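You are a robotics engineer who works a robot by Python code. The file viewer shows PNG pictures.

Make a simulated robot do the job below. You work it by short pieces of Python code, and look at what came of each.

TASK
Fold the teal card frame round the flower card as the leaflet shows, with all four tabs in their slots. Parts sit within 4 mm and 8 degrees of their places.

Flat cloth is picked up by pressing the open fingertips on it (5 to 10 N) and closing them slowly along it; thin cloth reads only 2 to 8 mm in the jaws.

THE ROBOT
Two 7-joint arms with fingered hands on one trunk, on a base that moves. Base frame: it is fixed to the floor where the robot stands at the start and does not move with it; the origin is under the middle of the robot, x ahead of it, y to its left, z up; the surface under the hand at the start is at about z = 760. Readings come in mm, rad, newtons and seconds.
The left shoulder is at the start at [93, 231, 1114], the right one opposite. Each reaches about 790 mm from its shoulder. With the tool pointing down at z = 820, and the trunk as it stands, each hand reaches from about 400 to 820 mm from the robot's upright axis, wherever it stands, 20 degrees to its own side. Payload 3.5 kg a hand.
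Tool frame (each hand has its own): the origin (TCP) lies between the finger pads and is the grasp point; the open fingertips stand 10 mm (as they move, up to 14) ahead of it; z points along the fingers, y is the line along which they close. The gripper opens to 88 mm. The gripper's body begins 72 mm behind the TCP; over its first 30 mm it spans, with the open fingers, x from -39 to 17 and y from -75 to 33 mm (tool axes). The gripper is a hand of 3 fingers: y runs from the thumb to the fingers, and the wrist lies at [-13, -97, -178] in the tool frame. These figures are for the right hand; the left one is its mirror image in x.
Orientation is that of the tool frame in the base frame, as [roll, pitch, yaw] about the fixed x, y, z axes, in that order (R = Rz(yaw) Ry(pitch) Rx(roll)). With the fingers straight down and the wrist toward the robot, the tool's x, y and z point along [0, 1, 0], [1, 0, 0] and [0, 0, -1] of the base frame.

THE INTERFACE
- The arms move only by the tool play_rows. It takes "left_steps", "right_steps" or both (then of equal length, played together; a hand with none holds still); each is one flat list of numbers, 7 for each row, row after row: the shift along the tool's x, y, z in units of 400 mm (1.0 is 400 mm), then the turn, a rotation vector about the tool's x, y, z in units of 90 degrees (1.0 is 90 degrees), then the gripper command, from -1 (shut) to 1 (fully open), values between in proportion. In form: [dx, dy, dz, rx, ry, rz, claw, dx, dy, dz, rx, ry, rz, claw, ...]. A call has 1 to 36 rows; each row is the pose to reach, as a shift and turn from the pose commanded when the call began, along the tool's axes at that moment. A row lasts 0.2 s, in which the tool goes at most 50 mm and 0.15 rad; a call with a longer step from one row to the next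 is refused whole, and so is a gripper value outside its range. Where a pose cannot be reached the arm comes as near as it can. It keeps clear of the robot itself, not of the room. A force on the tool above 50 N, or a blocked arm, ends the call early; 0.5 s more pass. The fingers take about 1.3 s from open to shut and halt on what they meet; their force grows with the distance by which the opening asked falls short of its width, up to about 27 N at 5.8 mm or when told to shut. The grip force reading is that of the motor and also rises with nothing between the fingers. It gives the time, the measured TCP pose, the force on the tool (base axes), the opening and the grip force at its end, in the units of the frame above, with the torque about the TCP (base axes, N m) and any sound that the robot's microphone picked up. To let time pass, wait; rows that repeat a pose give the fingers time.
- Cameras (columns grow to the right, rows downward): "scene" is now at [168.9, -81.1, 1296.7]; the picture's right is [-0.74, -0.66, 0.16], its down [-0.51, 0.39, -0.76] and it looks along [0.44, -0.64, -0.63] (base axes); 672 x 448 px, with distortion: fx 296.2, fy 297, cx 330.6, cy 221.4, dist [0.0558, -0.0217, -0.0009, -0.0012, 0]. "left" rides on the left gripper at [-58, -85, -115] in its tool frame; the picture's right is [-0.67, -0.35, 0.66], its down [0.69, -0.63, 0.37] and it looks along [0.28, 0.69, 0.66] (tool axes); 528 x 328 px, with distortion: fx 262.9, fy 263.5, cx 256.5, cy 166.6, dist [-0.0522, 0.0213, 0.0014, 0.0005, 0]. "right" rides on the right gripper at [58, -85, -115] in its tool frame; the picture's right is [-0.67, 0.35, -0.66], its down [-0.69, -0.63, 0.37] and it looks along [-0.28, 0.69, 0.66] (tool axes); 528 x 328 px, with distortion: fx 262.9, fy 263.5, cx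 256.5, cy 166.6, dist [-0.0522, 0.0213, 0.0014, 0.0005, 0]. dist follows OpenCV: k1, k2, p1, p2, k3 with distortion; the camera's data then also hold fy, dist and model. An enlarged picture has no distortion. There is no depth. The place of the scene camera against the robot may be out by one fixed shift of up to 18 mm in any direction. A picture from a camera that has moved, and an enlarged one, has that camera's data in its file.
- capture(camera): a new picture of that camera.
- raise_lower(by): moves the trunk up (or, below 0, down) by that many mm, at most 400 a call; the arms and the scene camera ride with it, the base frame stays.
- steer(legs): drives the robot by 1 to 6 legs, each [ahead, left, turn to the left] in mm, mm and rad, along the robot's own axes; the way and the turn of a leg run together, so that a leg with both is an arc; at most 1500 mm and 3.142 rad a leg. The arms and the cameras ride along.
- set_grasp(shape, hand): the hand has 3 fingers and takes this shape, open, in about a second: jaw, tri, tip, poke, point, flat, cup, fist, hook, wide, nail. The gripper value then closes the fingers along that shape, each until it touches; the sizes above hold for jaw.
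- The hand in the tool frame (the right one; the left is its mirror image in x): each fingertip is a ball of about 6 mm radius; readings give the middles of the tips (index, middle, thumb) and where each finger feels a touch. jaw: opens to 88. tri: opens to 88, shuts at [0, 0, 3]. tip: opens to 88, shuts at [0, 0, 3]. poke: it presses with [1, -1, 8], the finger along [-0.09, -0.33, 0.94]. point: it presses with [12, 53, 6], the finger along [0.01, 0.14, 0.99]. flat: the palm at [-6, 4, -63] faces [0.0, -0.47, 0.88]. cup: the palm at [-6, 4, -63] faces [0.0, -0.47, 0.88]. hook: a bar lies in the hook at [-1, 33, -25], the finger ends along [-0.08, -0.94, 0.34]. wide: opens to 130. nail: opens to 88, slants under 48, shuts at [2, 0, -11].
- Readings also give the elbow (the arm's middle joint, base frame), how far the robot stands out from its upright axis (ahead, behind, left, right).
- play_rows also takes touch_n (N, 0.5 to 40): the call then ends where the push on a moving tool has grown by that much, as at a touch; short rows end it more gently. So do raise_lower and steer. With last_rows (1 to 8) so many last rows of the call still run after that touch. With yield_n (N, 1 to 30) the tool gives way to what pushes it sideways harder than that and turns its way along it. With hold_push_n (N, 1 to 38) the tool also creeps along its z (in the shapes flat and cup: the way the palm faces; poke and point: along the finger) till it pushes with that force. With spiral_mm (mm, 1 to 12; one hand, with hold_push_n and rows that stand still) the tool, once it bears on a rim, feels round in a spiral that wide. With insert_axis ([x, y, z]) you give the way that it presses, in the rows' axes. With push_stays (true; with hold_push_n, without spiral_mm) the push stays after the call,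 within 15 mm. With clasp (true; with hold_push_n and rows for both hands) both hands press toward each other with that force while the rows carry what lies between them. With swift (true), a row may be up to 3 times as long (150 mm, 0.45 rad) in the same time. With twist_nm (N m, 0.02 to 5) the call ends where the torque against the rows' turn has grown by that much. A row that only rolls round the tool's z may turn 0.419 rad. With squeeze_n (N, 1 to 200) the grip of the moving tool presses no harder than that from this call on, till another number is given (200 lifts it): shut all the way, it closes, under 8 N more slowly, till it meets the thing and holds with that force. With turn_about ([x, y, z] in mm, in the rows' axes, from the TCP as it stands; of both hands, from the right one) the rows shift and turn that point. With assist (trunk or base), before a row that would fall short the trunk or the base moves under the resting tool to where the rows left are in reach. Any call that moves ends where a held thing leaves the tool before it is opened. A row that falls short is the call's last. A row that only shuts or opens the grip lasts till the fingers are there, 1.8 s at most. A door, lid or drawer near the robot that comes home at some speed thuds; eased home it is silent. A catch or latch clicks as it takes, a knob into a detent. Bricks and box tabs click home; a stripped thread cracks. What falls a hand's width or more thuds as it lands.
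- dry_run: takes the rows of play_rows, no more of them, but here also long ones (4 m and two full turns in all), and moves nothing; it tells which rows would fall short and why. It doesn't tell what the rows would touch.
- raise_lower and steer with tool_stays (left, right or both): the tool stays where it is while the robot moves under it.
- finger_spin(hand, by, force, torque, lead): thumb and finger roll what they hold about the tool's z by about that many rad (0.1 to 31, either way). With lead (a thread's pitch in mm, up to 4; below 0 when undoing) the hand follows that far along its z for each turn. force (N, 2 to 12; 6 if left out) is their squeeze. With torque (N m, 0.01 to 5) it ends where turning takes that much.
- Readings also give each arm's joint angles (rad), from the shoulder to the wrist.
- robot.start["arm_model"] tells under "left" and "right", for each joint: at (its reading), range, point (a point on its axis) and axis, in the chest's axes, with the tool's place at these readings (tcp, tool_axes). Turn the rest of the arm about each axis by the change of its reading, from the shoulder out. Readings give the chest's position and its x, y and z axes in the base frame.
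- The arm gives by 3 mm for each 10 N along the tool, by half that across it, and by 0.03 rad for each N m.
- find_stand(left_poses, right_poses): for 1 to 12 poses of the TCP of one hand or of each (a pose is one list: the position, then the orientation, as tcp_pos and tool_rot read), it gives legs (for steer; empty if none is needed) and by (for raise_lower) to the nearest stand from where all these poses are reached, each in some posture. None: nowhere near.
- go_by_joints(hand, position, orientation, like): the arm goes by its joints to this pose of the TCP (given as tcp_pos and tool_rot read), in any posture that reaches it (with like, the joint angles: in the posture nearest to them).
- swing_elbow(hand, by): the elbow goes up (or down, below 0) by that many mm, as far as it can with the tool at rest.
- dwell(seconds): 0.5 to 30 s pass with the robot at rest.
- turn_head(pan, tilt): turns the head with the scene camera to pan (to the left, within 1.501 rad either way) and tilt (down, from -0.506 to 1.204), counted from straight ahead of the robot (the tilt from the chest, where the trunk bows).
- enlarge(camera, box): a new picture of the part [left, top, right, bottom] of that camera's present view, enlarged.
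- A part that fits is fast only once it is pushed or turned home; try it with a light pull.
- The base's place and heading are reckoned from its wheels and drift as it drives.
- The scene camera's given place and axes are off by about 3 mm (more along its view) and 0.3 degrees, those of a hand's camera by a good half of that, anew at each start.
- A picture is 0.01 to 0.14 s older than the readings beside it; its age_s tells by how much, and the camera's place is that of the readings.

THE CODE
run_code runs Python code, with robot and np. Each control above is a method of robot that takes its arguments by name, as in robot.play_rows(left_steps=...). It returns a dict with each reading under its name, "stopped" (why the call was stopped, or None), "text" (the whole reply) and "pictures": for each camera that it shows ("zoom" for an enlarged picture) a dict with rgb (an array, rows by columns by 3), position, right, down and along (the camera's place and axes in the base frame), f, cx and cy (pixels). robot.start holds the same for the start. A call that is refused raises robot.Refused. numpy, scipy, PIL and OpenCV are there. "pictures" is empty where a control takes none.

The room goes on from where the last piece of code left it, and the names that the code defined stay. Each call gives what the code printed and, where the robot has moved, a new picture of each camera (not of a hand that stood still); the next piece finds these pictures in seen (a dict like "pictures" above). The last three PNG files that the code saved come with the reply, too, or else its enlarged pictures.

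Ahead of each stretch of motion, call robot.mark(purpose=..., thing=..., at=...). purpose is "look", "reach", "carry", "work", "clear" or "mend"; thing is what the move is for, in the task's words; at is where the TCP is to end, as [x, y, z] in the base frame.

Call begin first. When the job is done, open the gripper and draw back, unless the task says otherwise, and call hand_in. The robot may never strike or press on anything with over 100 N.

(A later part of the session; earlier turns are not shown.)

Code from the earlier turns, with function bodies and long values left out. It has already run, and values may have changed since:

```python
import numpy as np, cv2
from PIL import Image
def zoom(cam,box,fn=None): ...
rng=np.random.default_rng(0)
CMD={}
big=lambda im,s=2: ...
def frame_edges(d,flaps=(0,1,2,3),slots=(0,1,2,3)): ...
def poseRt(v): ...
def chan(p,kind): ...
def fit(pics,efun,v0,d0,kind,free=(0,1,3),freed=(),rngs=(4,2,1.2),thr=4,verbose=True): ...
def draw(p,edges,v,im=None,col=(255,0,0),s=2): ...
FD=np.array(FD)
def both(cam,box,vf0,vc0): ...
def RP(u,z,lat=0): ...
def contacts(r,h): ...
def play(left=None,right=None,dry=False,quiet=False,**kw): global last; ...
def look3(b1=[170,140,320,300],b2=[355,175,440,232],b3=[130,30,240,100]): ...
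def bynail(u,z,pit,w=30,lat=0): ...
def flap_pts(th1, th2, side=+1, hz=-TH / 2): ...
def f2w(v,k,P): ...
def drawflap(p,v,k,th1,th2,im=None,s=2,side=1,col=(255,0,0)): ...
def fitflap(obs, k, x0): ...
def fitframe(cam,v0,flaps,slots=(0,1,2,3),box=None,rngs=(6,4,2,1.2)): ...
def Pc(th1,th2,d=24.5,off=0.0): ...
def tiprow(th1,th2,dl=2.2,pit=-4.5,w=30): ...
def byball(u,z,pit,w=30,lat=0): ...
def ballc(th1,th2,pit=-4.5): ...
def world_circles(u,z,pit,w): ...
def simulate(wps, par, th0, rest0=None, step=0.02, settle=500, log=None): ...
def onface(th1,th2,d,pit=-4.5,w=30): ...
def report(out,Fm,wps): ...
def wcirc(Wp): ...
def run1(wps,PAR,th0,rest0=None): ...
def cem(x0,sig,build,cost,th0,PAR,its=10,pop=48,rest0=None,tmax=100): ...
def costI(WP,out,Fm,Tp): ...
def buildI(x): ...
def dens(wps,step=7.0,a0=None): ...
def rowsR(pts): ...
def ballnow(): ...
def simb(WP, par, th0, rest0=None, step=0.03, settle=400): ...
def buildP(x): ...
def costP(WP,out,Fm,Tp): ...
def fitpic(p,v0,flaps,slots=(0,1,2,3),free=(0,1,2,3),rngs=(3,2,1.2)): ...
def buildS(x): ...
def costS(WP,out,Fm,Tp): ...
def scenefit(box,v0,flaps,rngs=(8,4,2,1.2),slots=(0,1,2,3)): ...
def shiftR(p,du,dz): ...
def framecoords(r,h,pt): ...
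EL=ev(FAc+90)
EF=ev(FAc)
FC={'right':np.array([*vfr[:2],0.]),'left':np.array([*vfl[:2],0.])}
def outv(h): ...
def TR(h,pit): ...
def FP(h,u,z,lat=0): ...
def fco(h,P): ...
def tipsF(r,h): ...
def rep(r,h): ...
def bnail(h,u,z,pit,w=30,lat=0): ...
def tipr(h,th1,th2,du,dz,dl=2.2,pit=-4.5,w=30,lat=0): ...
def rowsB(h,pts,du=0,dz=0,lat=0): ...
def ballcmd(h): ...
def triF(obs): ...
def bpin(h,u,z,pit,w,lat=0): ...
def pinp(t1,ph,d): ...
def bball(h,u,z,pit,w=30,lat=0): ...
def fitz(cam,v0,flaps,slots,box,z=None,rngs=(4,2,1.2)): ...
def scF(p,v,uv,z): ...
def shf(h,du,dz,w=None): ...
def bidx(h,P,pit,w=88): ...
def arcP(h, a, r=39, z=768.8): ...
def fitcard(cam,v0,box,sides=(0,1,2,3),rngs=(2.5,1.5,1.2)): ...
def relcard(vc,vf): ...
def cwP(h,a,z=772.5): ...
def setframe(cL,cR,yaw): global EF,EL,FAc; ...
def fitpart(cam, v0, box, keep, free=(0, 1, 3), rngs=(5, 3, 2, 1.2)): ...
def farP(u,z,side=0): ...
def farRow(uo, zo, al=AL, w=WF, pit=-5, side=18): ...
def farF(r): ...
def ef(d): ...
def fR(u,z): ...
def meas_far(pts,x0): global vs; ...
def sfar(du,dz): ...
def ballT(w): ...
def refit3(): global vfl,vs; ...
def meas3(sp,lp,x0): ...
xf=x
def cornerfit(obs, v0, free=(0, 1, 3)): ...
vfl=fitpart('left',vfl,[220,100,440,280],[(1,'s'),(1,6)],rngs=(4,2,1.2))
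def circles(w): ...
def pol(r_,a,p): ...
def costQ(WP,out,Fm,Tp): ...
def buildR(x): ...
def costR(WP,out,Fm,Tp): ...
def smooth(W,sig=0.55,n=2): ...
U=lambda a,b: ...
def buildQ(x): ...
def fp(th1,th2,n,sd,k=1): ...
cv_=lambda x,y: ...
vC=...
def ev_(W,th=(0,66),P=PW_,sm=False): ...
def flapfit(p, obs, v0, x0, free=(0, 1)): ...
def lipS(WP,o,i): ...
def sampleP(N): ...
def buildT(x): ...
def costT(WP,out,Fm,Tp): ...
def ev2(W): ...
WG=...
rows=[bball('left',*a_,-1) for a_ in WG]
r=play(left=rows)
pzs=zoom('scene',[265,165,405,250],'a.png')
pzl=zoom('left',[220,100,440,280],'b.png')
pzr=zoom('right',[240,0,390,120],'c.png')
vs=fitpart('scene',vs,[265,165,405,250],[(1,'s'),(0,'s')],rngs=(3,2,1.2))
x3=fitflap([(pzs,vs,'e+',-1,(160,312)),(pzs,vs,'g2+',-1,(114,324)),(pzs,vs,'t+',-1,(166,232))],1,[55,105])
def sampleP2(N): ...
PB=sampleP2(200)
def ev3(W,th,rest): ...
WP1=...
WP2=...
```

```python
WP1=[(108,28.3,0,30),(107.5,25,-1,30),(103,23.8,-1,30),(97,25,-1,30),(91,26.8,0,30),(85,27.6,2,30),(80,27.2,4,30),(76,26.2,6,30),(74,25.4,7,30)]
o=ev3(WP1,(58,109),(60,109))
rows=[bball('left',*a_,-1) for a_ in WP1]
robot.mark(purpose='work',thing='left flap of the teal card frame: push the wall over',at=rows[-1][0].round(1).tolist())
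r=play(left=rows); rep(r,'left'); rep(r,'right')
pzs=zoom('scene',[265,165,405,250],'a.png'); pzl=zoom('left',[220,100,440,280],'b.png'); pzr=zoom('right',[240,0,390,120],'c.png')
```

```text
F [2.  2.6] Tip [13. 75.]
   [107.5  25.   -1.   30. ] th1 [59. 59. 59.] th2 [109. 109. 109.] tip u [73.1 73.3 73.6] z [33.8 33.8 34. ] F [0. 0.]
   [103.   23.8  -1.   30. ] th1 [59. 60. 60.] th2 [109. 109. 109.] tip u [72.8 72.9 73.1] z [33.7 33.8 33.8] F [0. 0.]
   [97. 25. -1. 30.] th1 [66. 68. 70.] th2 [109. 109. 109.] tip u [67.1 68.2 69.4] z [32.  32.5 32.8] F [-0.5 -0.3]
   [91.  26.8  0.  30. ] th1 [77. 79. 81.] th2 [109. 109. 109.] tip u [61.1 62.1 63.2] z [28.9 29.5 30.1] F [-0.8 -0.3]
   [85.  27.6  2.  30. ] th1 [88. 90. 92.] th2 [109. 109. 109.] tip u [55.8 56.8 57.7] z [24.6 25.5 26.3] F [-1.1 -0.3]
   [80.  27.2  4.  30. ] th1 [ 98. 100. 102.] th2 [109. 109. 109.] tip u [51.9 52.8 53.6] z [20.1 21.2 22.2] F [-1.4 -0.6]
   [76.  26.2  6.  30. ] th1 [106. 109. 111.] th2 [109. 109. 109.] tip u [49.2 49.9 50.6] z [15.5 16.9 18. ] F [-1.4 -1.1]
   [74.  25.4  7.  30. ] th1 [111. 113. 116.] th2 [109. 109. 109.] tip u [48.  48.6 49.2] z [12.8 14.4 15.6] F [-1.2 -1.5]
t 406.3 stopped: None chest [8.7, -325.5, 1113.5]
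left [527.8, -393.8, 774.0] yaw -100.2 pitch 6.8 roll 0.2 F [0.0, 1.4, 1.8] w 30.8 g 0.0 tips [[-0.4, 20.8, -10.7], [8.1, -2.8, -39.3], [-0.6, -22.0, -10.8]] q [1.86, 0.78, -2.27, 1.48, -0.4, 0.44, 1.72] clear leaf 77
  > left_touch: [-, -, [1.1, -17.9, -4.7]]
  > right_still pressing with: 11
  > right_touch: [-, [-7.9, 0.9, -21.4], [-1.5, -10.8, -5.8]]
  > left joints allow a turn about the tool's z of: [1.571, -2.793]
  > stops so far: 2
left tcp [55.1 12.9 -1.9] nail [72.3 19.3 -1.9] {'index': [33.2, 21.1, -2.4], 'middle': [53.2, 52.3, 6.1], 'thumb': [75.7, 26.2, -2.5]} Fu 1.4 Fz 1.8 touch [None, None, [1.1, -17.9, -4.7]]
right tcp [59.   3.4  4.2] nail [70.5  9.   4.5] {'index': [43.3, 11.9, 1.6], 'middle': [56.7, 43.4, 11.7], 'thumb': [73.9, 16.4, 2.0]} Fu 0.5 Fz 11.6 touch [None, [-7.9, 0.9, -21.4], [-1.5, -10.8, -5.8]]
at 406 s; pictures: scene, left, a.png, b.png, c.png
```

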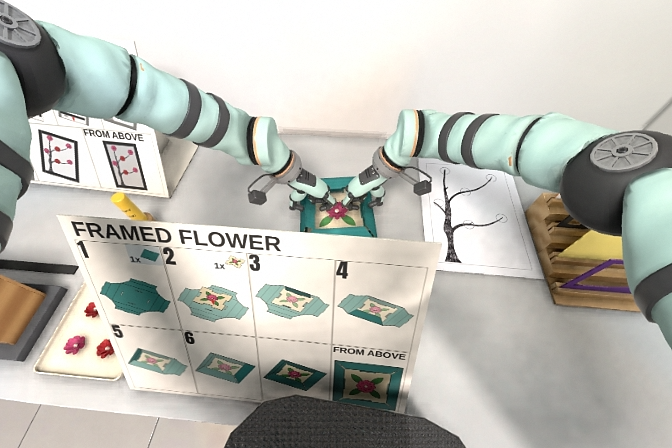

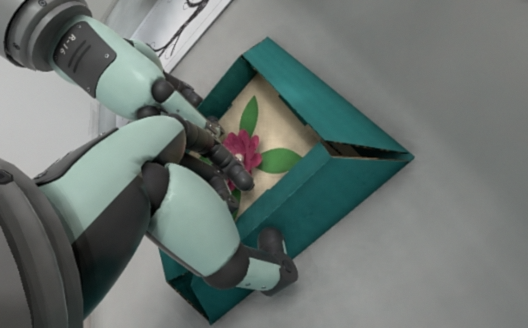

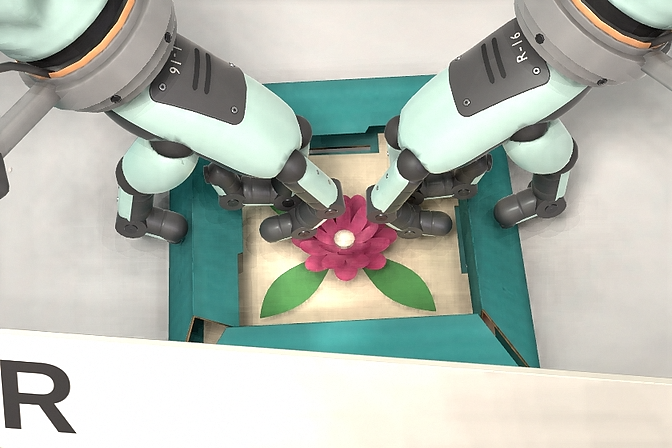

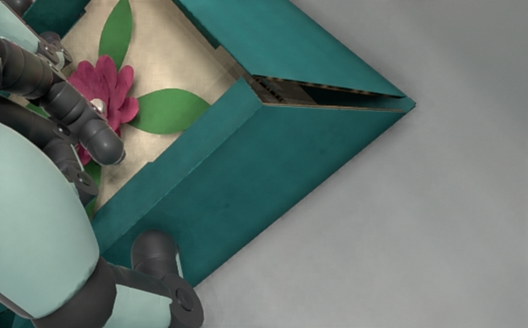

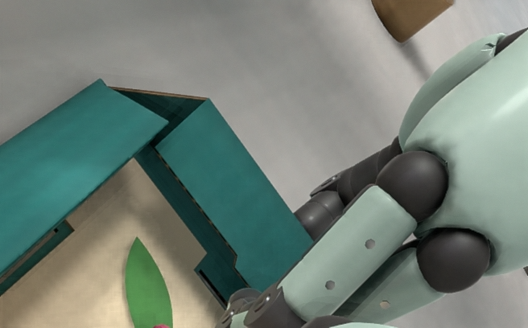

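```python
vs=fitpart('scene',vs,[265,165,405,250],[(0,'s')],rngs=(3,2,1.2),free=(0,1))
x,v_=flapfit(pzl,[('h1+',-1,(407,111)),('h2+',-1,(262,105)),('e+',-1,(243,78)),('t+',-1,(148,162)),('r+',-1,(155,162))],vfl,[113,109],free=(0,1))
x2,v2=flapfit(pzr,[('h1+',1,(109,87)),('g2+',-1,(209,100)),('e+',-1,(156,147)),('t+',-1,(236,266)),((-16.07,57.68,0),0,(200,270))],vC,[113,109])
x3=fitflap([(pzs,vs,'e+',-1,(239,326)),(pzs,vs,'g2+',-1,(193,316)),(pzs,vs,'t+',-1,(242,251))],1,[113,109]); print(Pc(*x3,0),Pc(*x3),Pc(*x),Pc(*x2))
z=zoom('scene',[295,190,345,225],'a.png'); z=zoom('left',[200,110,300,210],'b.png')
```

```text
pose [ 518.2  -454.88  761.5   -10.56    0.      0.  ] dims [] n 19 mad 0.17
angles [114.8 101.8] pose [ 520.7 -451.4  762.4  -10.1] res [ 0.3 -0.1  0.1 -0.7 -0.3 -0.5  0.5  0.5 -1.   0.9]
angles [115.   97.7] pose [ 520.6 -452.1  764.5   -9.8] res [-1.1 -0.4  0.2 -0.7 -0.1  0.2  0.5  1.   1.  -0.3]
angles [114.1  98.9] res mm [-0.2  0.1  0.1 -1.1  0.2 -0. ]
[66.29631104 30.62370665] [45.75139156 17.27618689] [46.25159387 15.83604767] [45.22025475 17.17469402]
at 406 s; pictures: a.png, b.png
```

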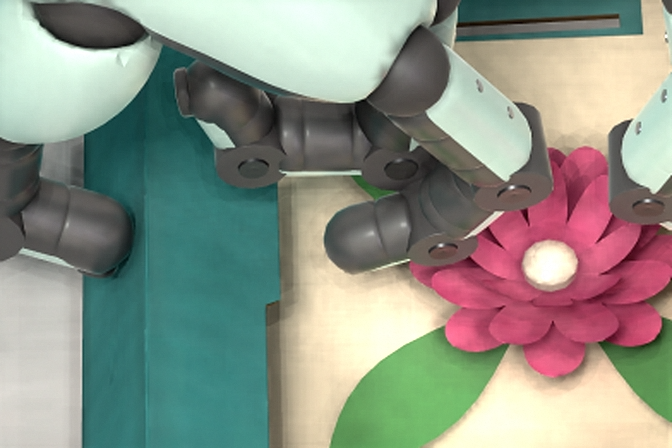

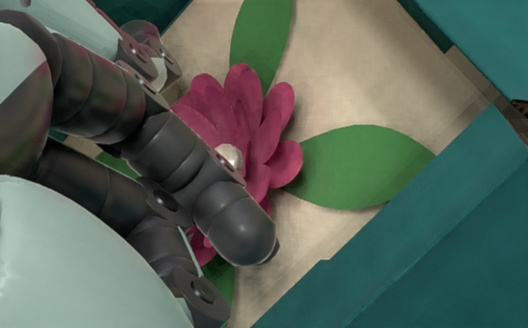

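```python
pz=zoom('scene',[305,175,365,215]); im=drawflap(pz,vs,0,*xf,s=2,side=-1,im=draw(pz,frame_edges(FD,flaps=()),vs,col=(255,255,0),s=2)); Image.fromarray(im).save('a.png')
pz=zoom('left',[150,150,300,328]); vv=np.array([520.7,-451.4,762.4,-10.1,0,0]); im=drawflap(pz,vv,0,*xf,s=2,side=-1); im=drawflap(pz,vv,1,*x,s=2,side=-1,im=im,col=(255,255,0)); Image.fromarray(im).save('b.png')
pz=zoom('right',[250,100,420,260]); vv=np.array([520.6,-452.1,764.5,-9.8,0,0]); im=drawflap(pz,vv,0,*xf,s=2,side=-1); im=drawflap(pz,vv,1,*x2,s=2,side=-1,im=im,col=(255,255,0)); Image.fromarray(im).save('c.png')
```

```text
at 406 s; pictures: a.png, b.png, c.png
```

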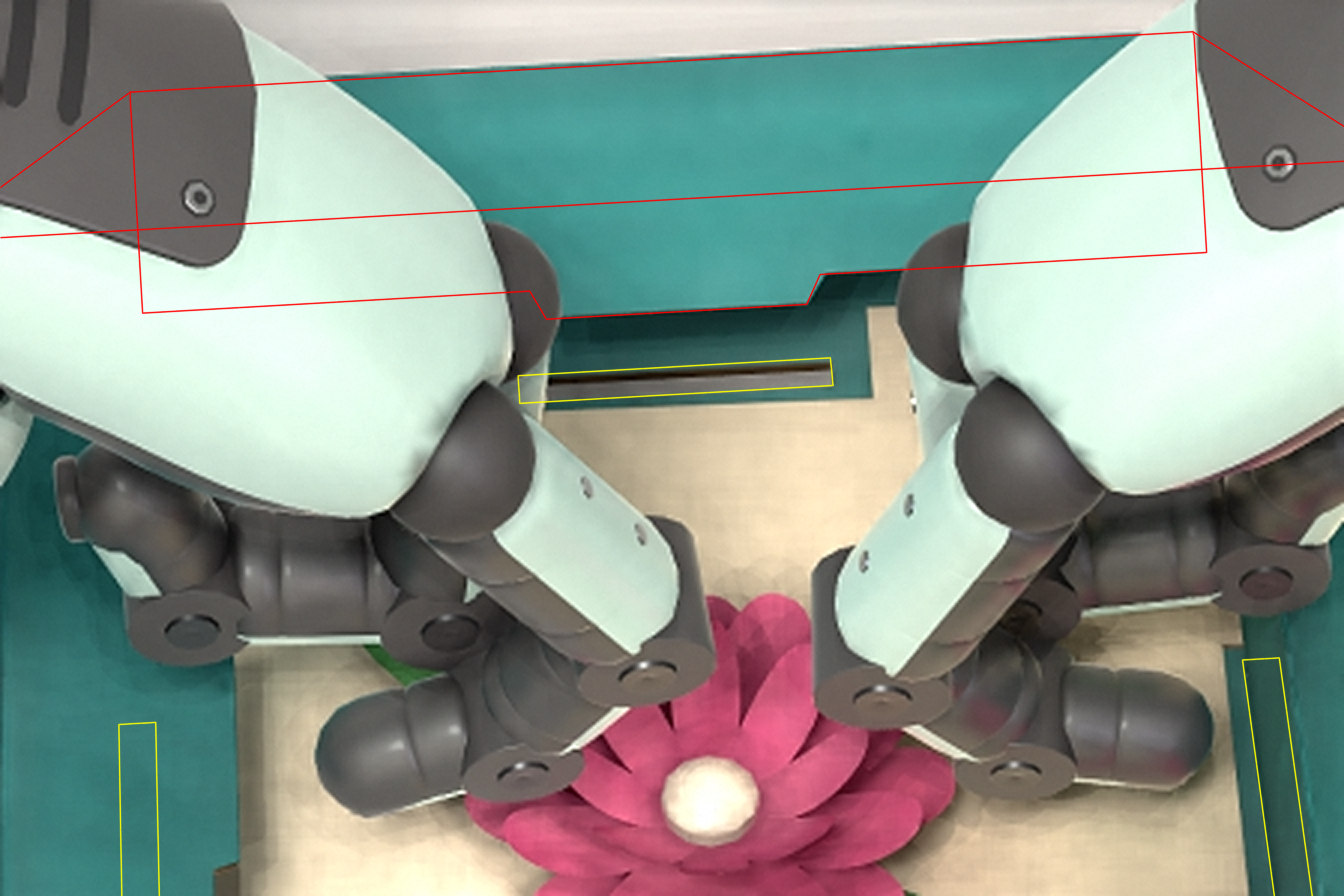

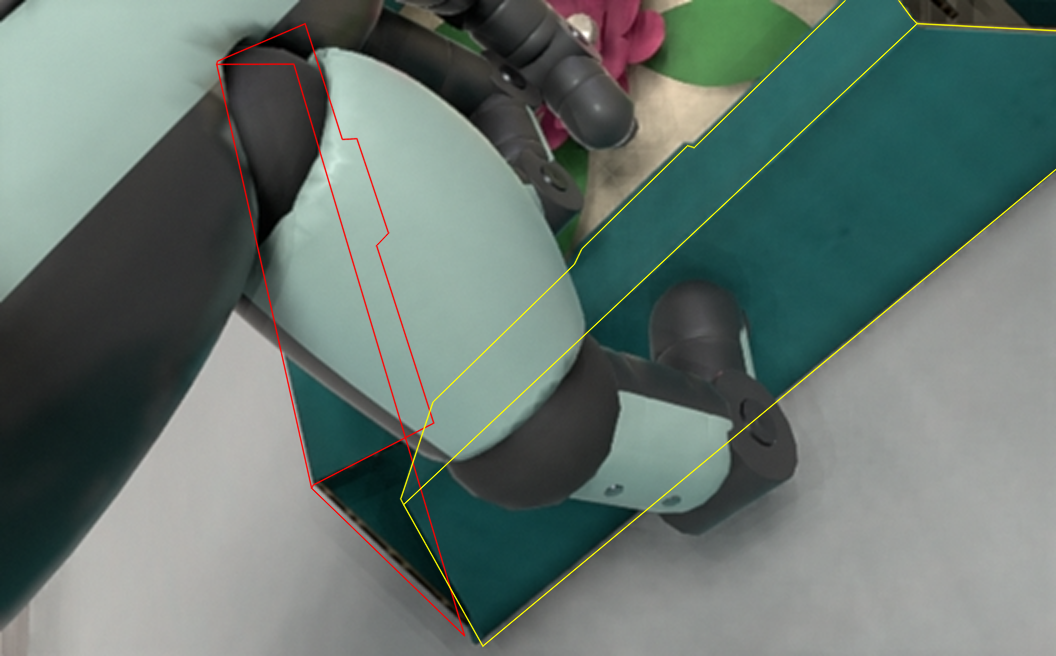

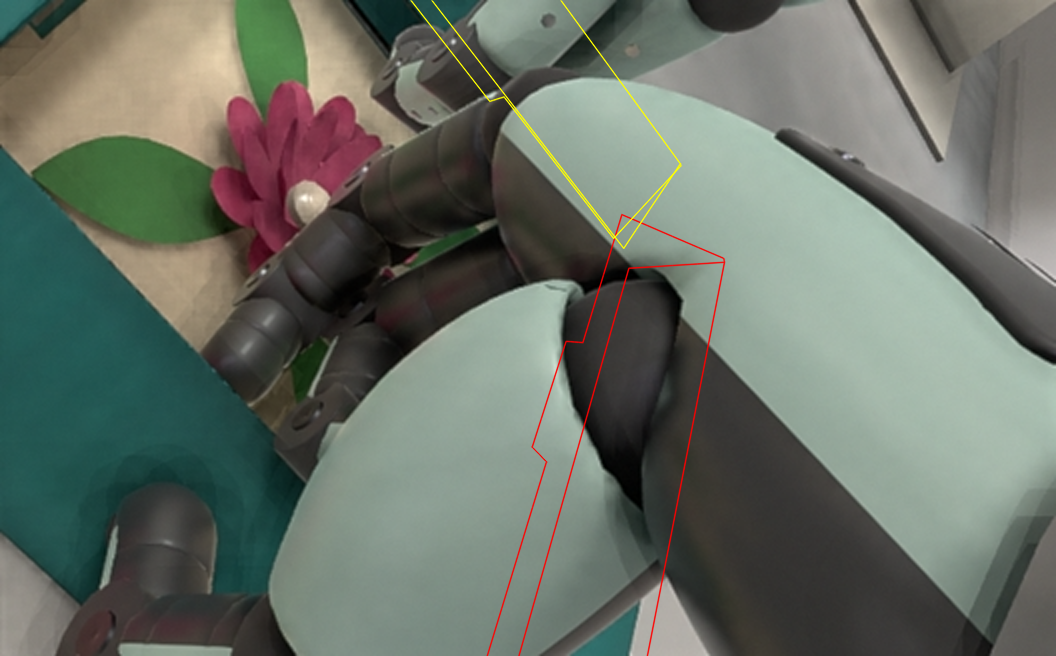

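```python
WP2=[(74,25.4,7,30),(74.2,25.6,3.5,28),(74.4,25.8,1,24),(74.6,26,1,20),(74.6,26,1,16),(74.6,26,1.5,13),(74.6,26,3,11.2),(74.6,25.9,6,11.2),(74.4,25.7,9.5,11.2),(74.1,25.4,12.5,11.2),(73.8,25,15,11.2)]
o=ev3(WP2,(114,100),(72,100))
rows=[bball('left',*a_,-1) for a_ in WP2[1:]]; rows+=[rows[-1]]
robot.mark(purpose='work',thing='left tab of the teal card frame: bring it over its slot',at=rows[-1][0].round(1).tolist())
r=play(left=rows); rep(r,'left')
pzs=zoom('scene',[295,190,345,235],'a.png'); pzl=zoom('left',[220,100,440,280],'b.png'); pzr=zoom('right',[270,50,350,130],'c.png')
```

```text
F [2.  3.7] Tip [78. 99.]
   [74.2 25.6  3.5 28. ] th1 [111. 113. 116.] th2 [100. 100. 100.] tip u [45.5 46.3 47. ] z [15.9 17.5 18.7] F [-1.4 -0.1]
   [74.4 25.8  1.  24. ] th1 [111. 113. 115.] th2 [100. 100. 100.] tip u [45.7 46.4 47.1] z [16.1 17.7 19. ] F [-1.4  0.1]
   [74.6 26.   1.  20. ] th1 [110. 112. 115.] th2 [100. 100. 103.] tip u [45.8 46.6 47.8] z [16.5 17.7 19. ] F [-1.4  0.3]
   [74.6 26.   1.  16. ] th1 [110. 112. 115.] th2 [102. 106. 109.] tip u [46.4 48.  49.4] z [14.9 16.1 17.3] F [-1.3  0.1]
   [74.6 26.   1.5 13. ] th1 [110. 112. 114.] th2 [108. 112. 116.] tip u [48.1 49.8 51.4] z [12.9 14.1 15.2] F [-1.1 -0. ]
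   [74.6 26.   3.  11.2] th1 [109. 112. 114.] th2 [114. 118. 122.] tip u [50.  51.7 53.4] z [11.4 12.5 13.6] F [-0.9 -0.2]
   [74.6 25.9  6.  11.2] th1 [110. 112. 115.] th2 [118. 122. 126.] tip u [51.2 52.9 54.5] z [10.3 11.3 12.4] F [-0.5 -0.9]
   [74.4 25.7  9.5 11.2] th1 [110. 113. 115.] th2 [122. 126. 129.] tip u [52.4 54.1 55.7] z [ 9.1 10.1 11.1] F [-0.3 -1.2]
   [74.1 25.4 12.5 11.2] th1 [111. 113. 116.] th2 [125. 129. 132.] tip u [53.5 55.1 56.7] z [ 8.2  9.2 10.1] F [-0.2 -1.5]
   [73.8 25.  15.  11.2] th1 [112. 114. 117.] th2 [127. 131. 134.] tip u [54.3 55.9 57.4] z [7.4 8.4 9.3] F [-0.1 -1.9]
t 409.0 stopped: None chest [9.0, -325.3, 1113.5]
left [530.9, -380.9, 772.5] yaw -100.0 pitch 15.0 roll 0.1 F [1.4, 7.5, 0.1] w 9.6 g 7.7 tips [[-1.8, 7.7, -10.1], [6.9, -2.7, -46.4], [-2.2, -11.0, -13.1]] q [1.95, 0.68, -2.41, 1.47, -0.42, 0.46, 1.82] clear leaf 89
  > left_touch: [[0.5, 5.1, -4.9], -, [0.2, -6.9, -8.6]]
  > right_still pressing with: 11
  > right_touch: [[1.2, 34.2, -14.7], [-8.1, -0.1, -19.9], [-0.1, -12.9, -6.2]]
  > left joints allow a turn about the tool's z of: [1.396, -0.349]
  > stops so far: 2
left tcp [68.3 11.4 -1.1] nail [74.3 17.4 -1.1] {'index': [58.3, 19.2, -2.9], 'middle': [58.9, 56.9, 5.8], 'thumb': [75.6, 26.9, -3.3]} Fu 7.6 Fz 0.1 touch [[0.5, 5.1, -4.9], None, [0.2, -6.9, -8.6]]
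at 410 s; pictures: scene, left, a.png, b.png, c.png
```

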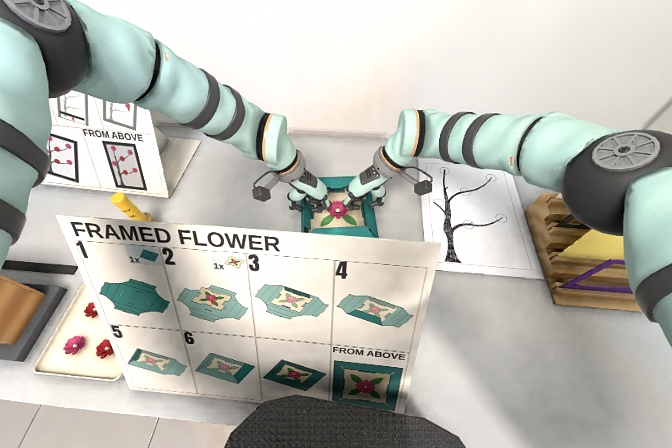

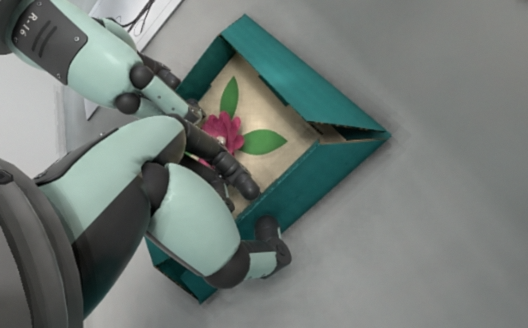

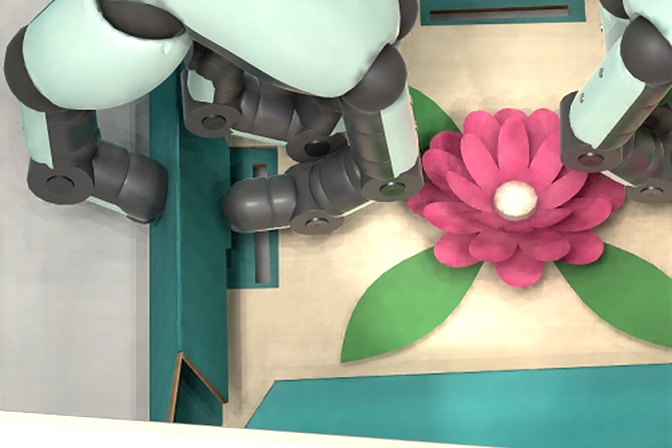

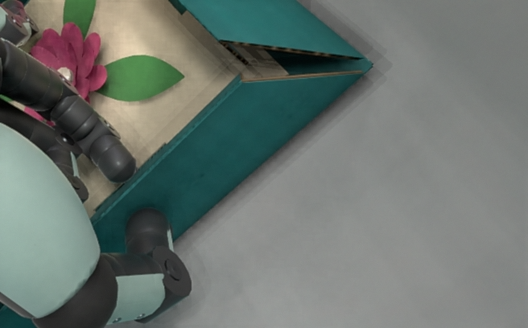

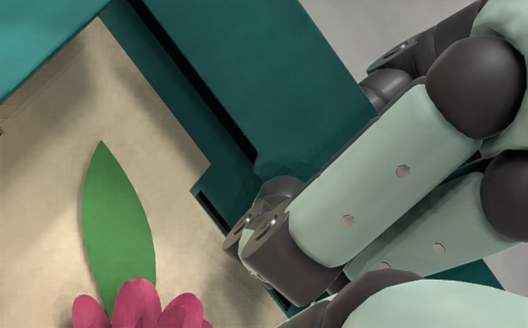

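```python
rep(r,'right'); print(r['left_ft_torque'],r['right_ft_torque'])
vs=fitpart('scene',vs,[265,165,405,250],[(0,'s'),(1,'s')],rngs=(4,2,1.2))
x,v_=flapfit(pzl,[('h1+',-1,(365,72)),('h2+',-1,(243,82)),('e+',-1,(240,73)),('t+',-1,(163,144))],vfl,[113,130],free=(0,1,2))
x3=fitflap([(pzs,vs,'e+',-1,(228,402)),(pzs,vs,'g2+',-1,(182,352)),(pzs,vs,'t+',-1,(231,279))],1,[113,130]); print(Pc(*x3,0),Pc(*x3),Pc(*x))
pz=zoom('scene',[265,165,405,250]); im=draw(pz,frame_edges(FD,flaps=()),vs,col=(255,255,0),s=2); im=drawflap(pz,vs,1,*x3,im=im,s=2,side=-1)
for k in (2,3): im=drawflap(pz,vs,k,134.5,134,im=im,s=2,side=-1,col=(255,255,0))
im=drawflap(pz,vs,0,*xf,im=im,s=2,side=-1); Image.fromarray(im).save('a.png')
z=zoom('right',[200,0,440,160],'b.png'); z=zoom('left',[130,180,270,328],'c.png')
```

```text
right tcp [62.   2.7  3.4] nail [73.4  8.2  3.7] {'index': [47.3, 12.3, 1.4], 'middle': [62.0, 41.9, 10.5], 'thumb': [76.9, 15.7, 1.2]} Fu 7.1 Fz 11.6 touch [[1.2, 34.2, -14.7], [-8.1, -0.1, -19.9], [-0.1, -12.9, -6.2]]
[0.01, 0.04, 0.01] [-0.02, -0.03, -0.01]
pose [ 519.38 -457.84  761.5   -11.11    0.      0.  ] dims [] n 32 mad 0.21
angles [111.9 127.7] pose [ 517.3 -459.9  749.4  -10.1] res [-1.5  2.   1.4 -1.8  1.  -1.7 -1.1  1.8]
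angles [110.7 145.5] res mm [-0.7  0.7  1.8 -0.2 -0.4 -5.6]
[68.13527381 31.38201352] [62.30320782  7.58627847] [55.06914865  9.99284556]
at 410 s; pictures: a.png, b.png, c.png
```

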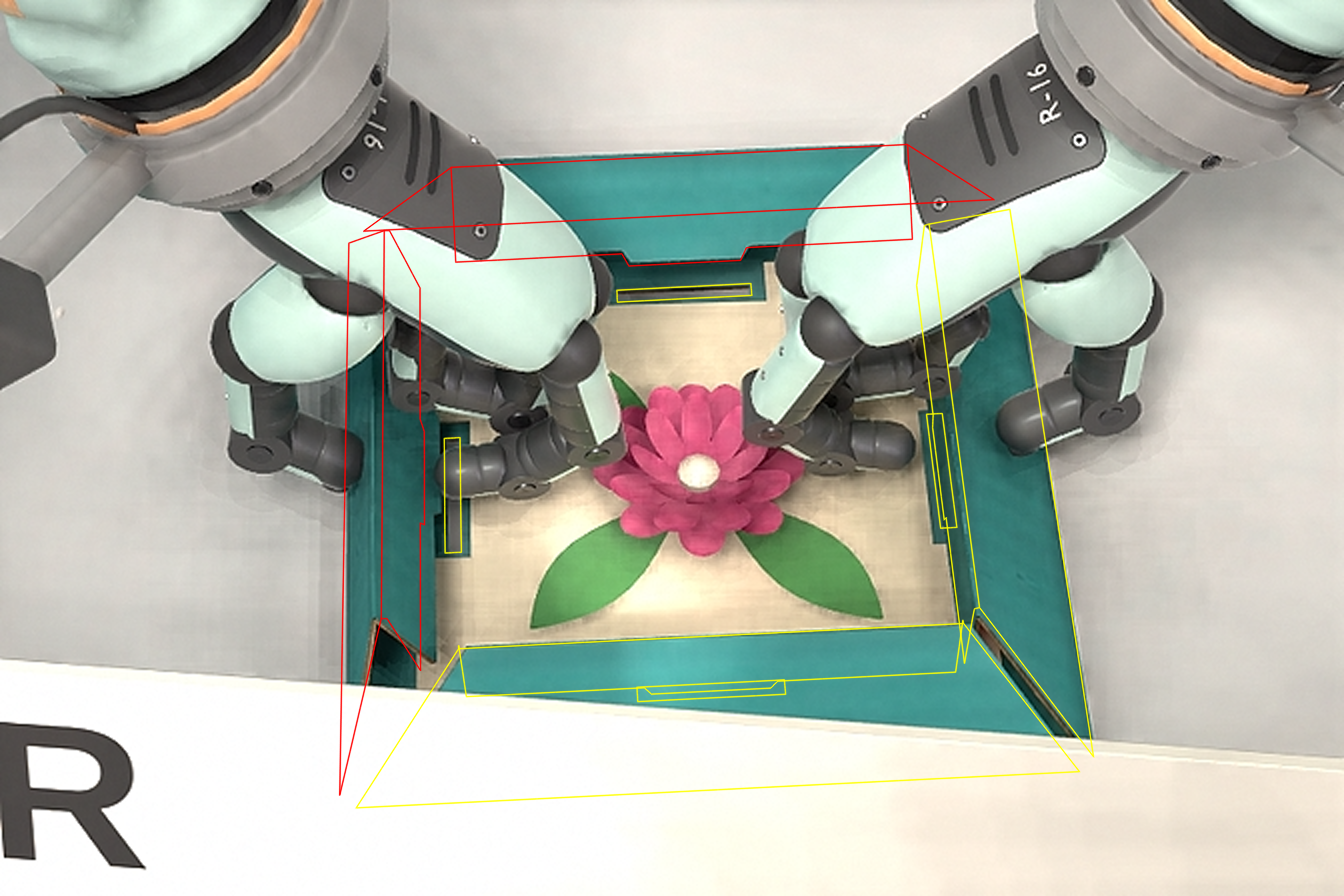

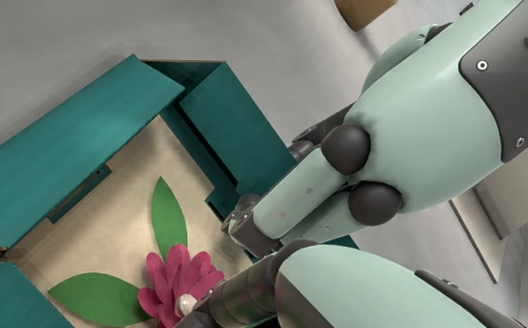

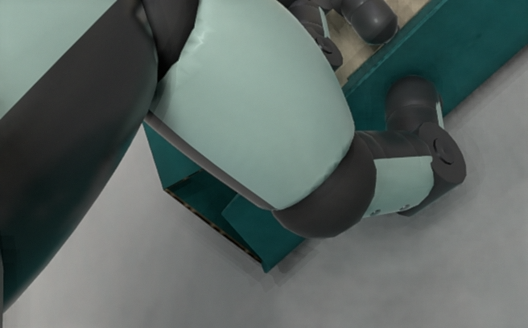

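```python
z1=zoom('scene',[298,203,328,238]); Image.fromarray(big(z1['rgb'],2)).save('a.png')
z2=zoom('right',[275,60,330,115]); Image.fromarray(big(z2['rgb'],2)).save('b.png')
z3=zoom('left',[215,160,305,260]); Image.fromarray(big(z3['rgb'],2)).save('c.png')
print(r['text'])
```

```text
clock: 409.0
left_tcp_pos: [530.9, -380.9, 772.5]
left_tool_rot: [-2.88, -0.001, -0.175]
left_contact_force: [1.4, 7.5, 0.1]
left_ft_torque: [0.01, 0.04, 0.01]
left_gripper_width: 9.6
left_grasp_force: 7.7
left_shape: nail
left_fingertips: [[-1.8, 7.7, -10.1], [6.9, -2.7, -46.4], [-2.2, -11.0, -13.1]]
left_touch: [[0.5, 5.1, -4.9], -, [0.2, -6.9, -8.6]]
left_joint angles: [1.953, 0.677, -2.41, 1.47, -0.419, 0.459, 1.822]
left_elbow: [441.2, -182.1, 1191.3]
right_tcp_pos: [511.7, -509.1, 763.8]
right_tool_rot: [-3.038, 0.002, 2.997]
right_contact_force: [0.0, -7.2, 11.6]
right_still pressing with: 11
right_ft_torque: [-0.02, -0.03, -0.01]
right_gripper_width: 19.0
right_grasp_force: 0.2
right_shape: nail
right_fingertips: [[1.5, 13.6, -11.1], [-7.2, -4.3, -39.0], [2.6, -16.1, -11.4]]
right_touch: [[1.2, 34.2, -14.7], [-8.1, -0.1, -19.9], [-0.1, -12.9, -6.2]]
right_joint angles: [1.676, 0.319, -1.932, 0.815, -0.782, 1.019, 1.429]
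right_elbow: [263.6, -649.7, 1086.3]
left joints allow a turn about the tool's z of: [1.396, -0.349]
trunk travel left (down, up): [-193.0, 261.0]
robot x, y, heading: [-18.7, -316.7, -0.385]
stands out: [648.0, 260.0, 366.0, 300.0]
chest position: [9.0, -325.3, 1113.5]
chest axes: [[0.912, -0.3673, -0.1827], [0.3735, 0.9276, -0.0008], [0.1698, -0.0675, 0.9832]]
head pan, tilt: [0.15, 0.801]
stops so far: 2
at 410 s; pictures: a.png, b.png, c.png
```

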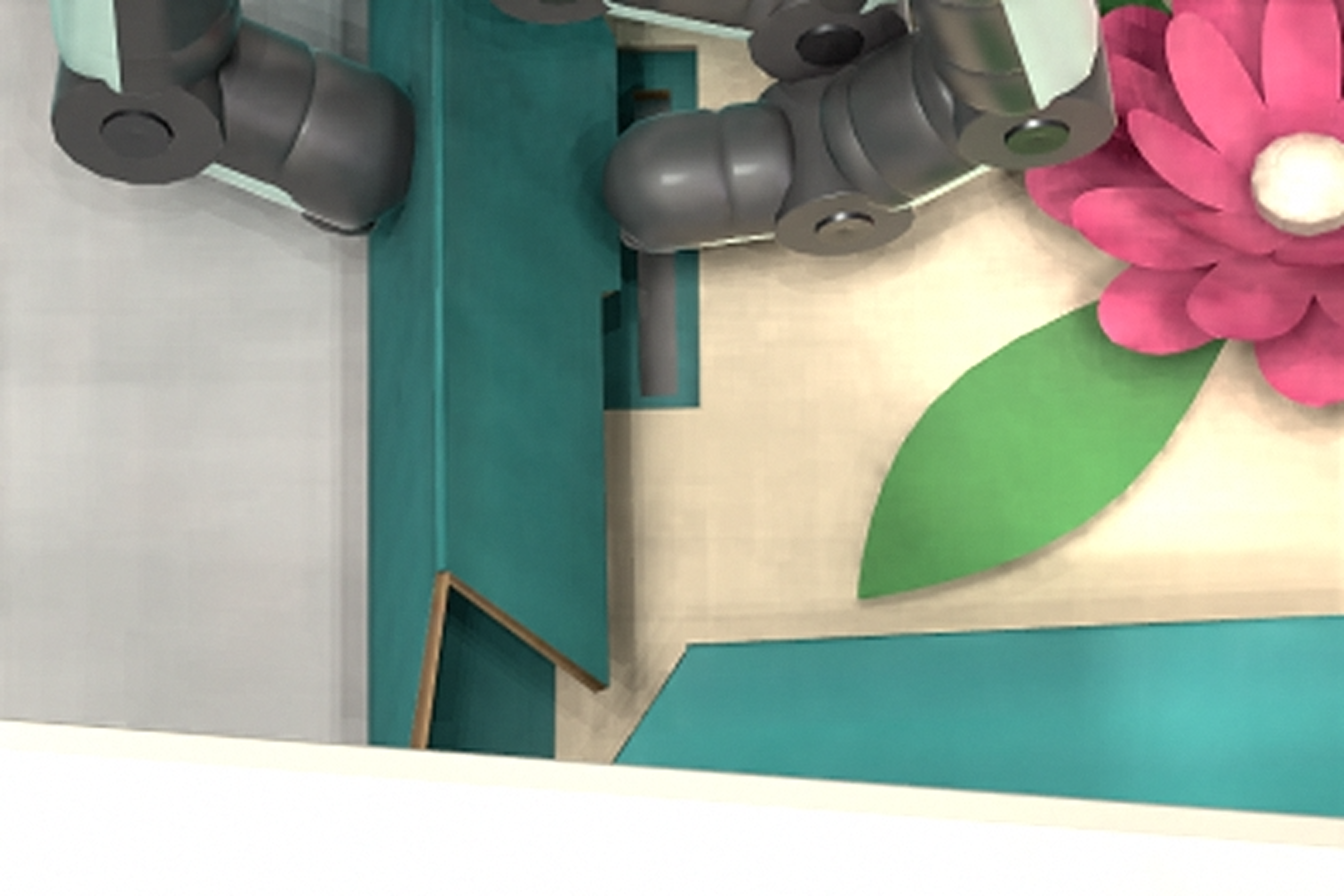

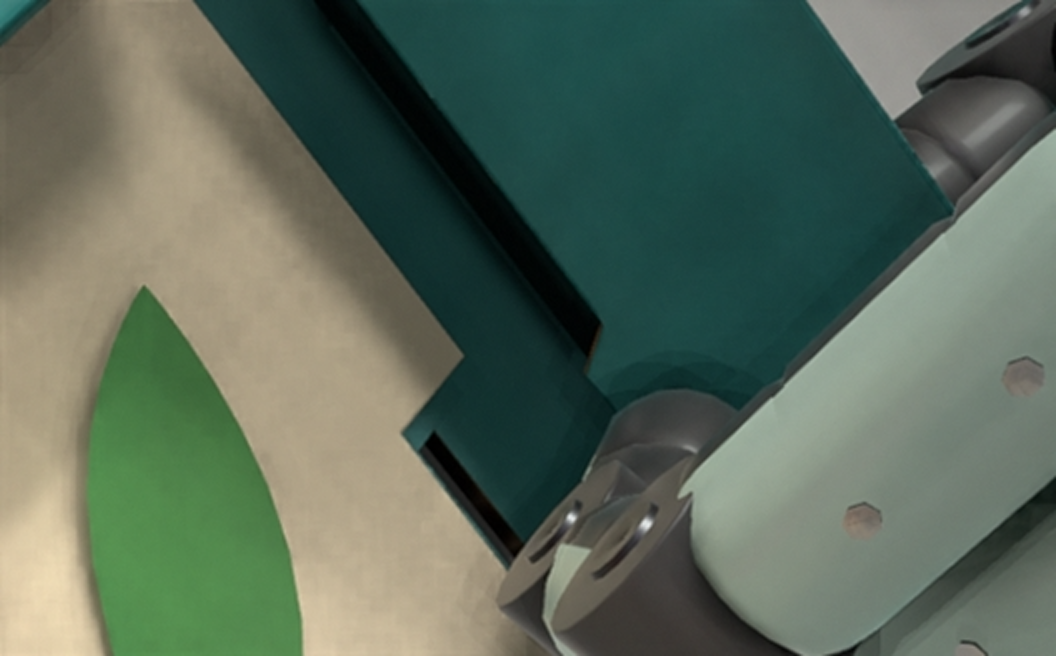

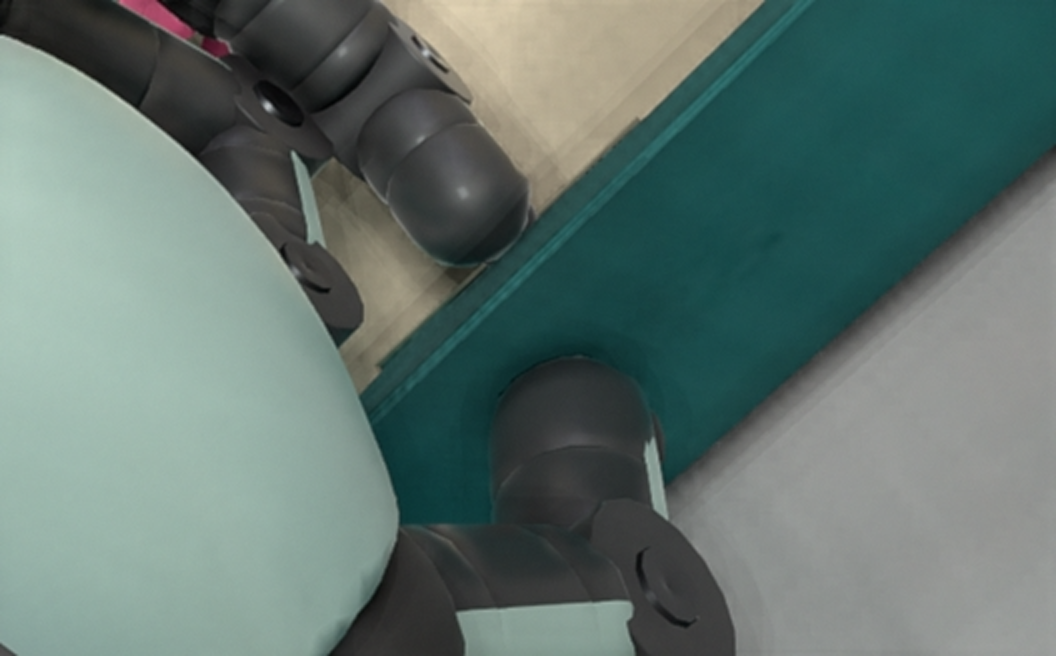

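```python
WU=[(75.5,24.8,14.5,13.5),(77.2,24.8,13,16),(78.3,25,10.5,18.5),(78.8,25.2,7,21.5),(79,25.5,3,25),(79,25.7,0,28.5),(79,25.8,-1,32)]
rows=[bball('left',*a_,-1) for a_ in WU]; rows+=[rows[-1]]
robot.mark(purpose='mend',thing='left tab of the teal card frame: free the index nail from under it',at=rows[-1][0].round(1).tolist())
r=play(left=rows); rep(r,'left'); rep(r,'right')
pzs=zoom('scene',[265,165,405,250],'a.png'); pzl=zoom('left',[220,100,440,280],'b.png'); pzr=zoom('right',[240,0,390,120],'c.png')
```

```text
t 411.9 stopped: None chest [7.7, -325.6, 1115.1]
left [529.3, -391.1, 775.6] yaw -100.3 pitch -1.0 roll 0.2 F [-0.7, 0.7, -0.4] w 33.0 g 0.1 tips [[-1.3, 22.2, -9.9], [7.2, -3.6, -39.7], [-1.4, -24.6, -11.7]] q [1.74, 0.89, -2.12, 1.5, -0.38, 0.45, 1.57] clear leaf 60
  > left_touch: [-, -, [-0.5, -17.6, -10.8]]
  > right_still pressing with: 11
  > right_touch: [-, [-7.6, 1.2, -20.9], [-1.8, -11.1, -7.3]]
  > left joints allow a turn about the tool's z of: [4.887, -2.967]
  > stops so far: 2
left tcp [58.  14.5 -0.9] nail [77.1 18.5 -0.8] {'index': [36.0, 24.8, -2.3], 'middle': [62.2, 54.2, 6.2], 'thumb': [82.8, 25.8, -2.3]} Fu 0.6 Fz -0.4 touch [None, None, [-0.5, -17.6, -10.8]]
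right tcp [61.   3.   4.5] nail [72.1  8.5  4.9] {'index': [46.4, 12.6, 2.6], 'middle': [59.2, 43.4, 12.8], 'thumb': [75.9, 16.0, 2.4]} Fu 2.1 Fz 11.8 touch [None, [-7.6, 1.2, -20.9], [-1.8, -11.1, -7.3]]
at 412 s; pictures: scene, left, a.png, b.png, c.png
```

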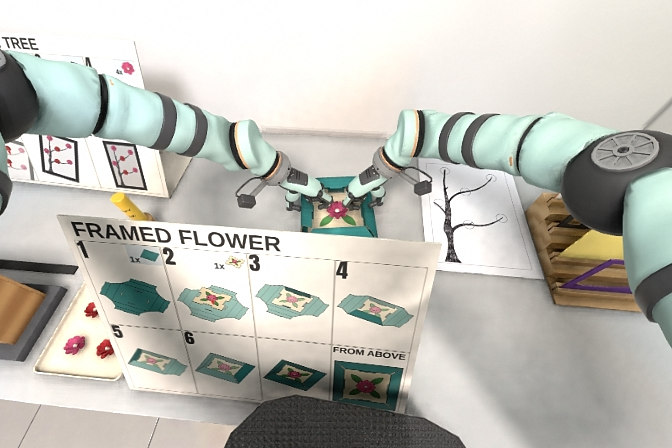

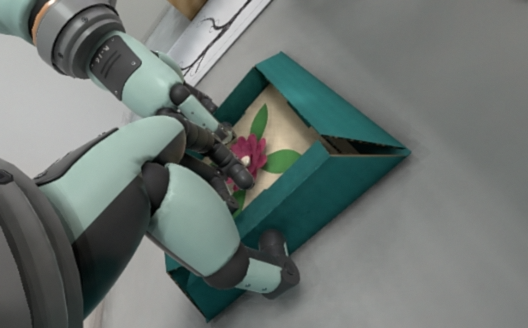

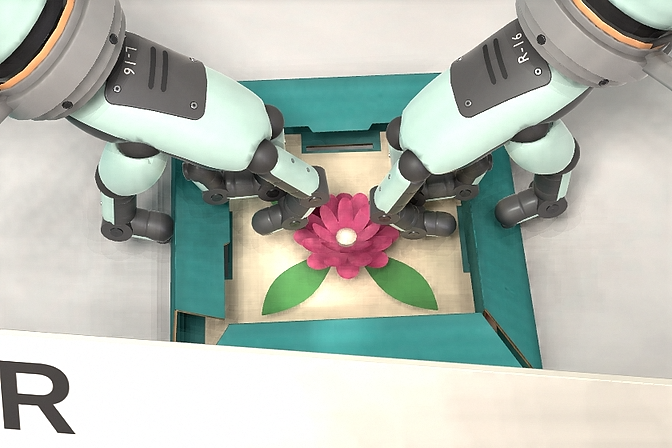

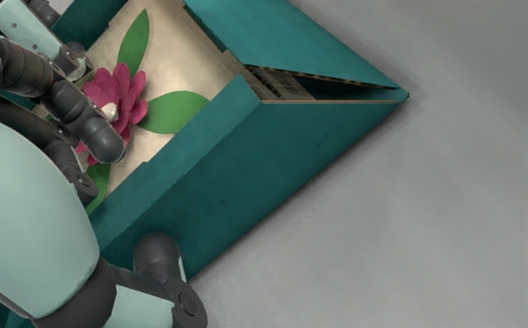

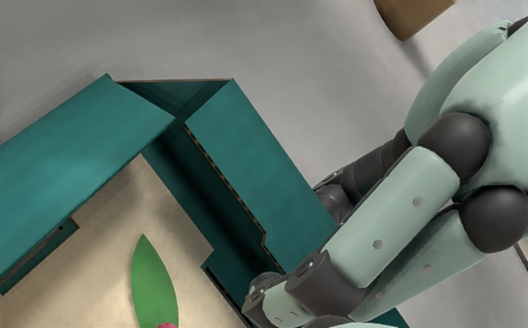

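```python
vs=fitpart('scene',vs,[265,165,405,250],[(0,'s')],rngs=(4,2,1.2),free=(0,1))
x,v_=flapfit(pzl,[('h1+',-1,(400,103)),('h2+',-1,(261,103)),('e+',-1,(239,74)),('t+',-1,(142,161)),('r+',-1,(150,162))],vfl,[103,100],free=(0,1,2))
x2,v2=flapfit(pzr,[('h1+',1,(118,82)),('g2+',-1,(232,80)),('e+',-1,(184,122)),('t+',-1,(263,246)),((-16.07,57.68,0),0,(206,267))],vC,[103,100],free=(0,1,2))
vs2=cornerfit([(pzs,fp(134.5,134,'h2+',-1,2),(482,311)),(pzs,fp(134.5,134,'h2-',-1,2),(228,323)),(pzs,(57.7,-16.07,0),(373,141)),(pzs,(57.7,16.07,0),(305,144))],vs)
x3=fitflap([(pzs,vs2,'e+',-1,(224,320)),(pzs,vs2,'g2+',-1,(177,311)),(pzs,vs2,'t+',-1,(230,243))],1,[103,100]); print(Pc(*x3,0),Pc(*x3))
pz=pzs; im=draw(pz,frame_edges(FD,flaps=()),vs2,col=(255,255,0),s=2); im=drawflap(pz,vs2,1,*x3,im=im,s=2,side=-1)
for k in (2,3): im=drawflap(pz,vs2,k,134.5,134,im=im,s=2,side=-1,col=(255,255,0))
im=drawflap(pz,vs2,0,*xf,im=im,s=2,side=-1); Image.fromarray(im).save('a.png')
```

```text
pose [ 519.33 -456.09  761.5   -11.11    0.      0.  ] dims [] n 23 mad 0.10
angles [100.4 105.8] pose [ 520.8 -453.6  764.   -10.1] res [-0.1  0.1  0.2 -0.1 -0.1 -0.2  0.9  0.  -1.   0.1]
angles [100.8 105. ] pose [ 522.  -447.9  764.4   -9.8] res [-1.5  0.3  0.1 -0.1  0.1  0.7  0.3 -0.2  1.  -0.8]
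[ 519.8 -456.9  761.5  -10.7    0.     0. ] [-0.6 -0.4  0.2  0.4  0.  -0.1  0.5  0.2]
angles [100.5 109.9] res mm [ 0.2 -0.5  0.3 -1.7 -0.4  0.2]
[73.86913639 32.98507255] [52.74541504 20.57385198]
at 412 s; pictures: a.png
```

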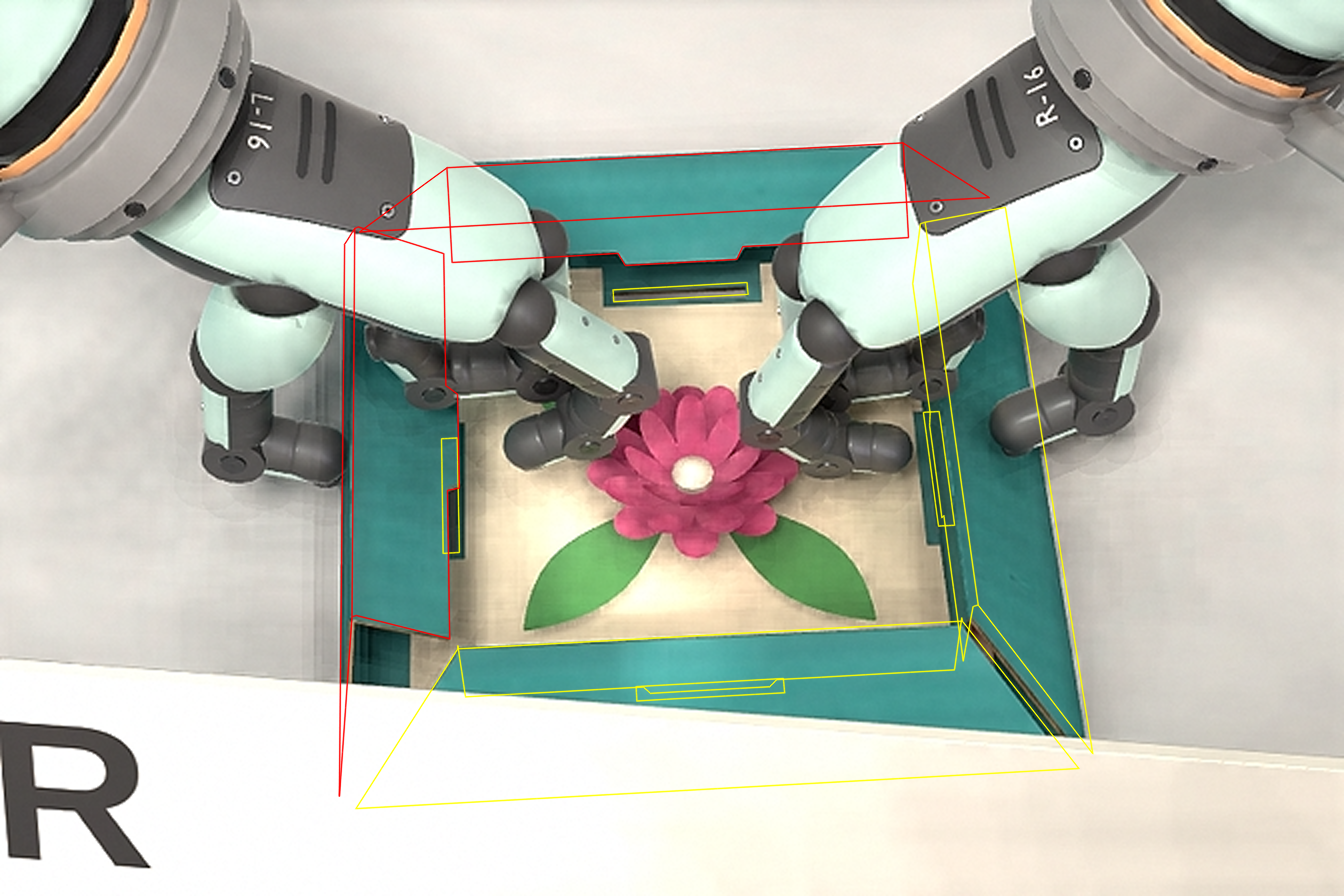

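```python
dlt=-1.3*EL+1.2*EF
setframe(FC['left'][:2]+dlt[:2],FC['right'][:2]+dlt[:2],-10.6); print(ballcmd('left'),fco('left',CMD['left'][0]))
WP=[(78,25.5,-2,32),(75.3,25.2,-3,32),(72.6,25,-3,32),(70.3,24.8,-3,32)]
rows=[bball('left',*a_,-2) for a_ in WP]; rows+=[rows[-1]]
robot.mark(purpose='work',thing='left flap of the teal card frame: push the wall over',at=rows[-1][0].round(1).tolist())
r=play(left=rows); rep(r,'left'); rep(r,'right')
pzs=zoom('scene',[295,190,345,235],'a.png'); pzl=zoom('left',[220,100,440,280],'b.png'); pzr=zoom('right',[240,0,390,120],'c.png')
```

```text
[80.27774404 25.8        -1.         32.        ] [58.79332024 15.37338115 -2.71316531]
t 413.1 stopped: None chest [7.6, -325.5, 1115.1]
left [526.7, -401.1, 778.2] yaw -100.9 pitch -3.0 roll 0.1 F [0.2, 1.6, 0.8] w 32.2 g 0.0 tips [[-1.3, 22.2, -9.9], [7.7, -4.8, -39.1], [-1.3, -22.9, -12.5]] q [1.71, 0.89, -2.07, 1.48, -0.37, 0.46, 1.54] clear leaf 56
  > left_touch: [-, -, [2.2, -18.3, -5.3]]
  > right_still pressing with: 11
  > right_touch: [-, [-7.9, 1.6, -21.3], [-1.4, -10.8, -6.0]]
  > left joints allow a turn about the tool's z of: [4.887, -2.967]
  > stops so far: 2
left tcp [49.  17.1 -3.3] nail [67.8 20.4 -3.2] {'index': [27.3, 28.2, -4.7], 'middle': [55.8, 55.9, 4.4], 'thumb': [72.5, 28.4, -4.5]} Fu 1.6 Fz 0.8 touch [None, None, [2.2, -18.3, -5.3]]
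right tcp [59.6  3.1  3.8] nail [70.6  8.6  4.3] {'index': [45.0, 12.7, 1.8], 'middle': [57.6, 43.5, 12.0], 'thumb': [74.5, 16.2, 1.8]} Fu 3.4 Fz 11.4 touch [None, [-7.9, 1.6, -21.3], [-1.4, -10.8, -6.0]]
at 413 s; pictures: scene, left, a.png, b.png, c.png
```

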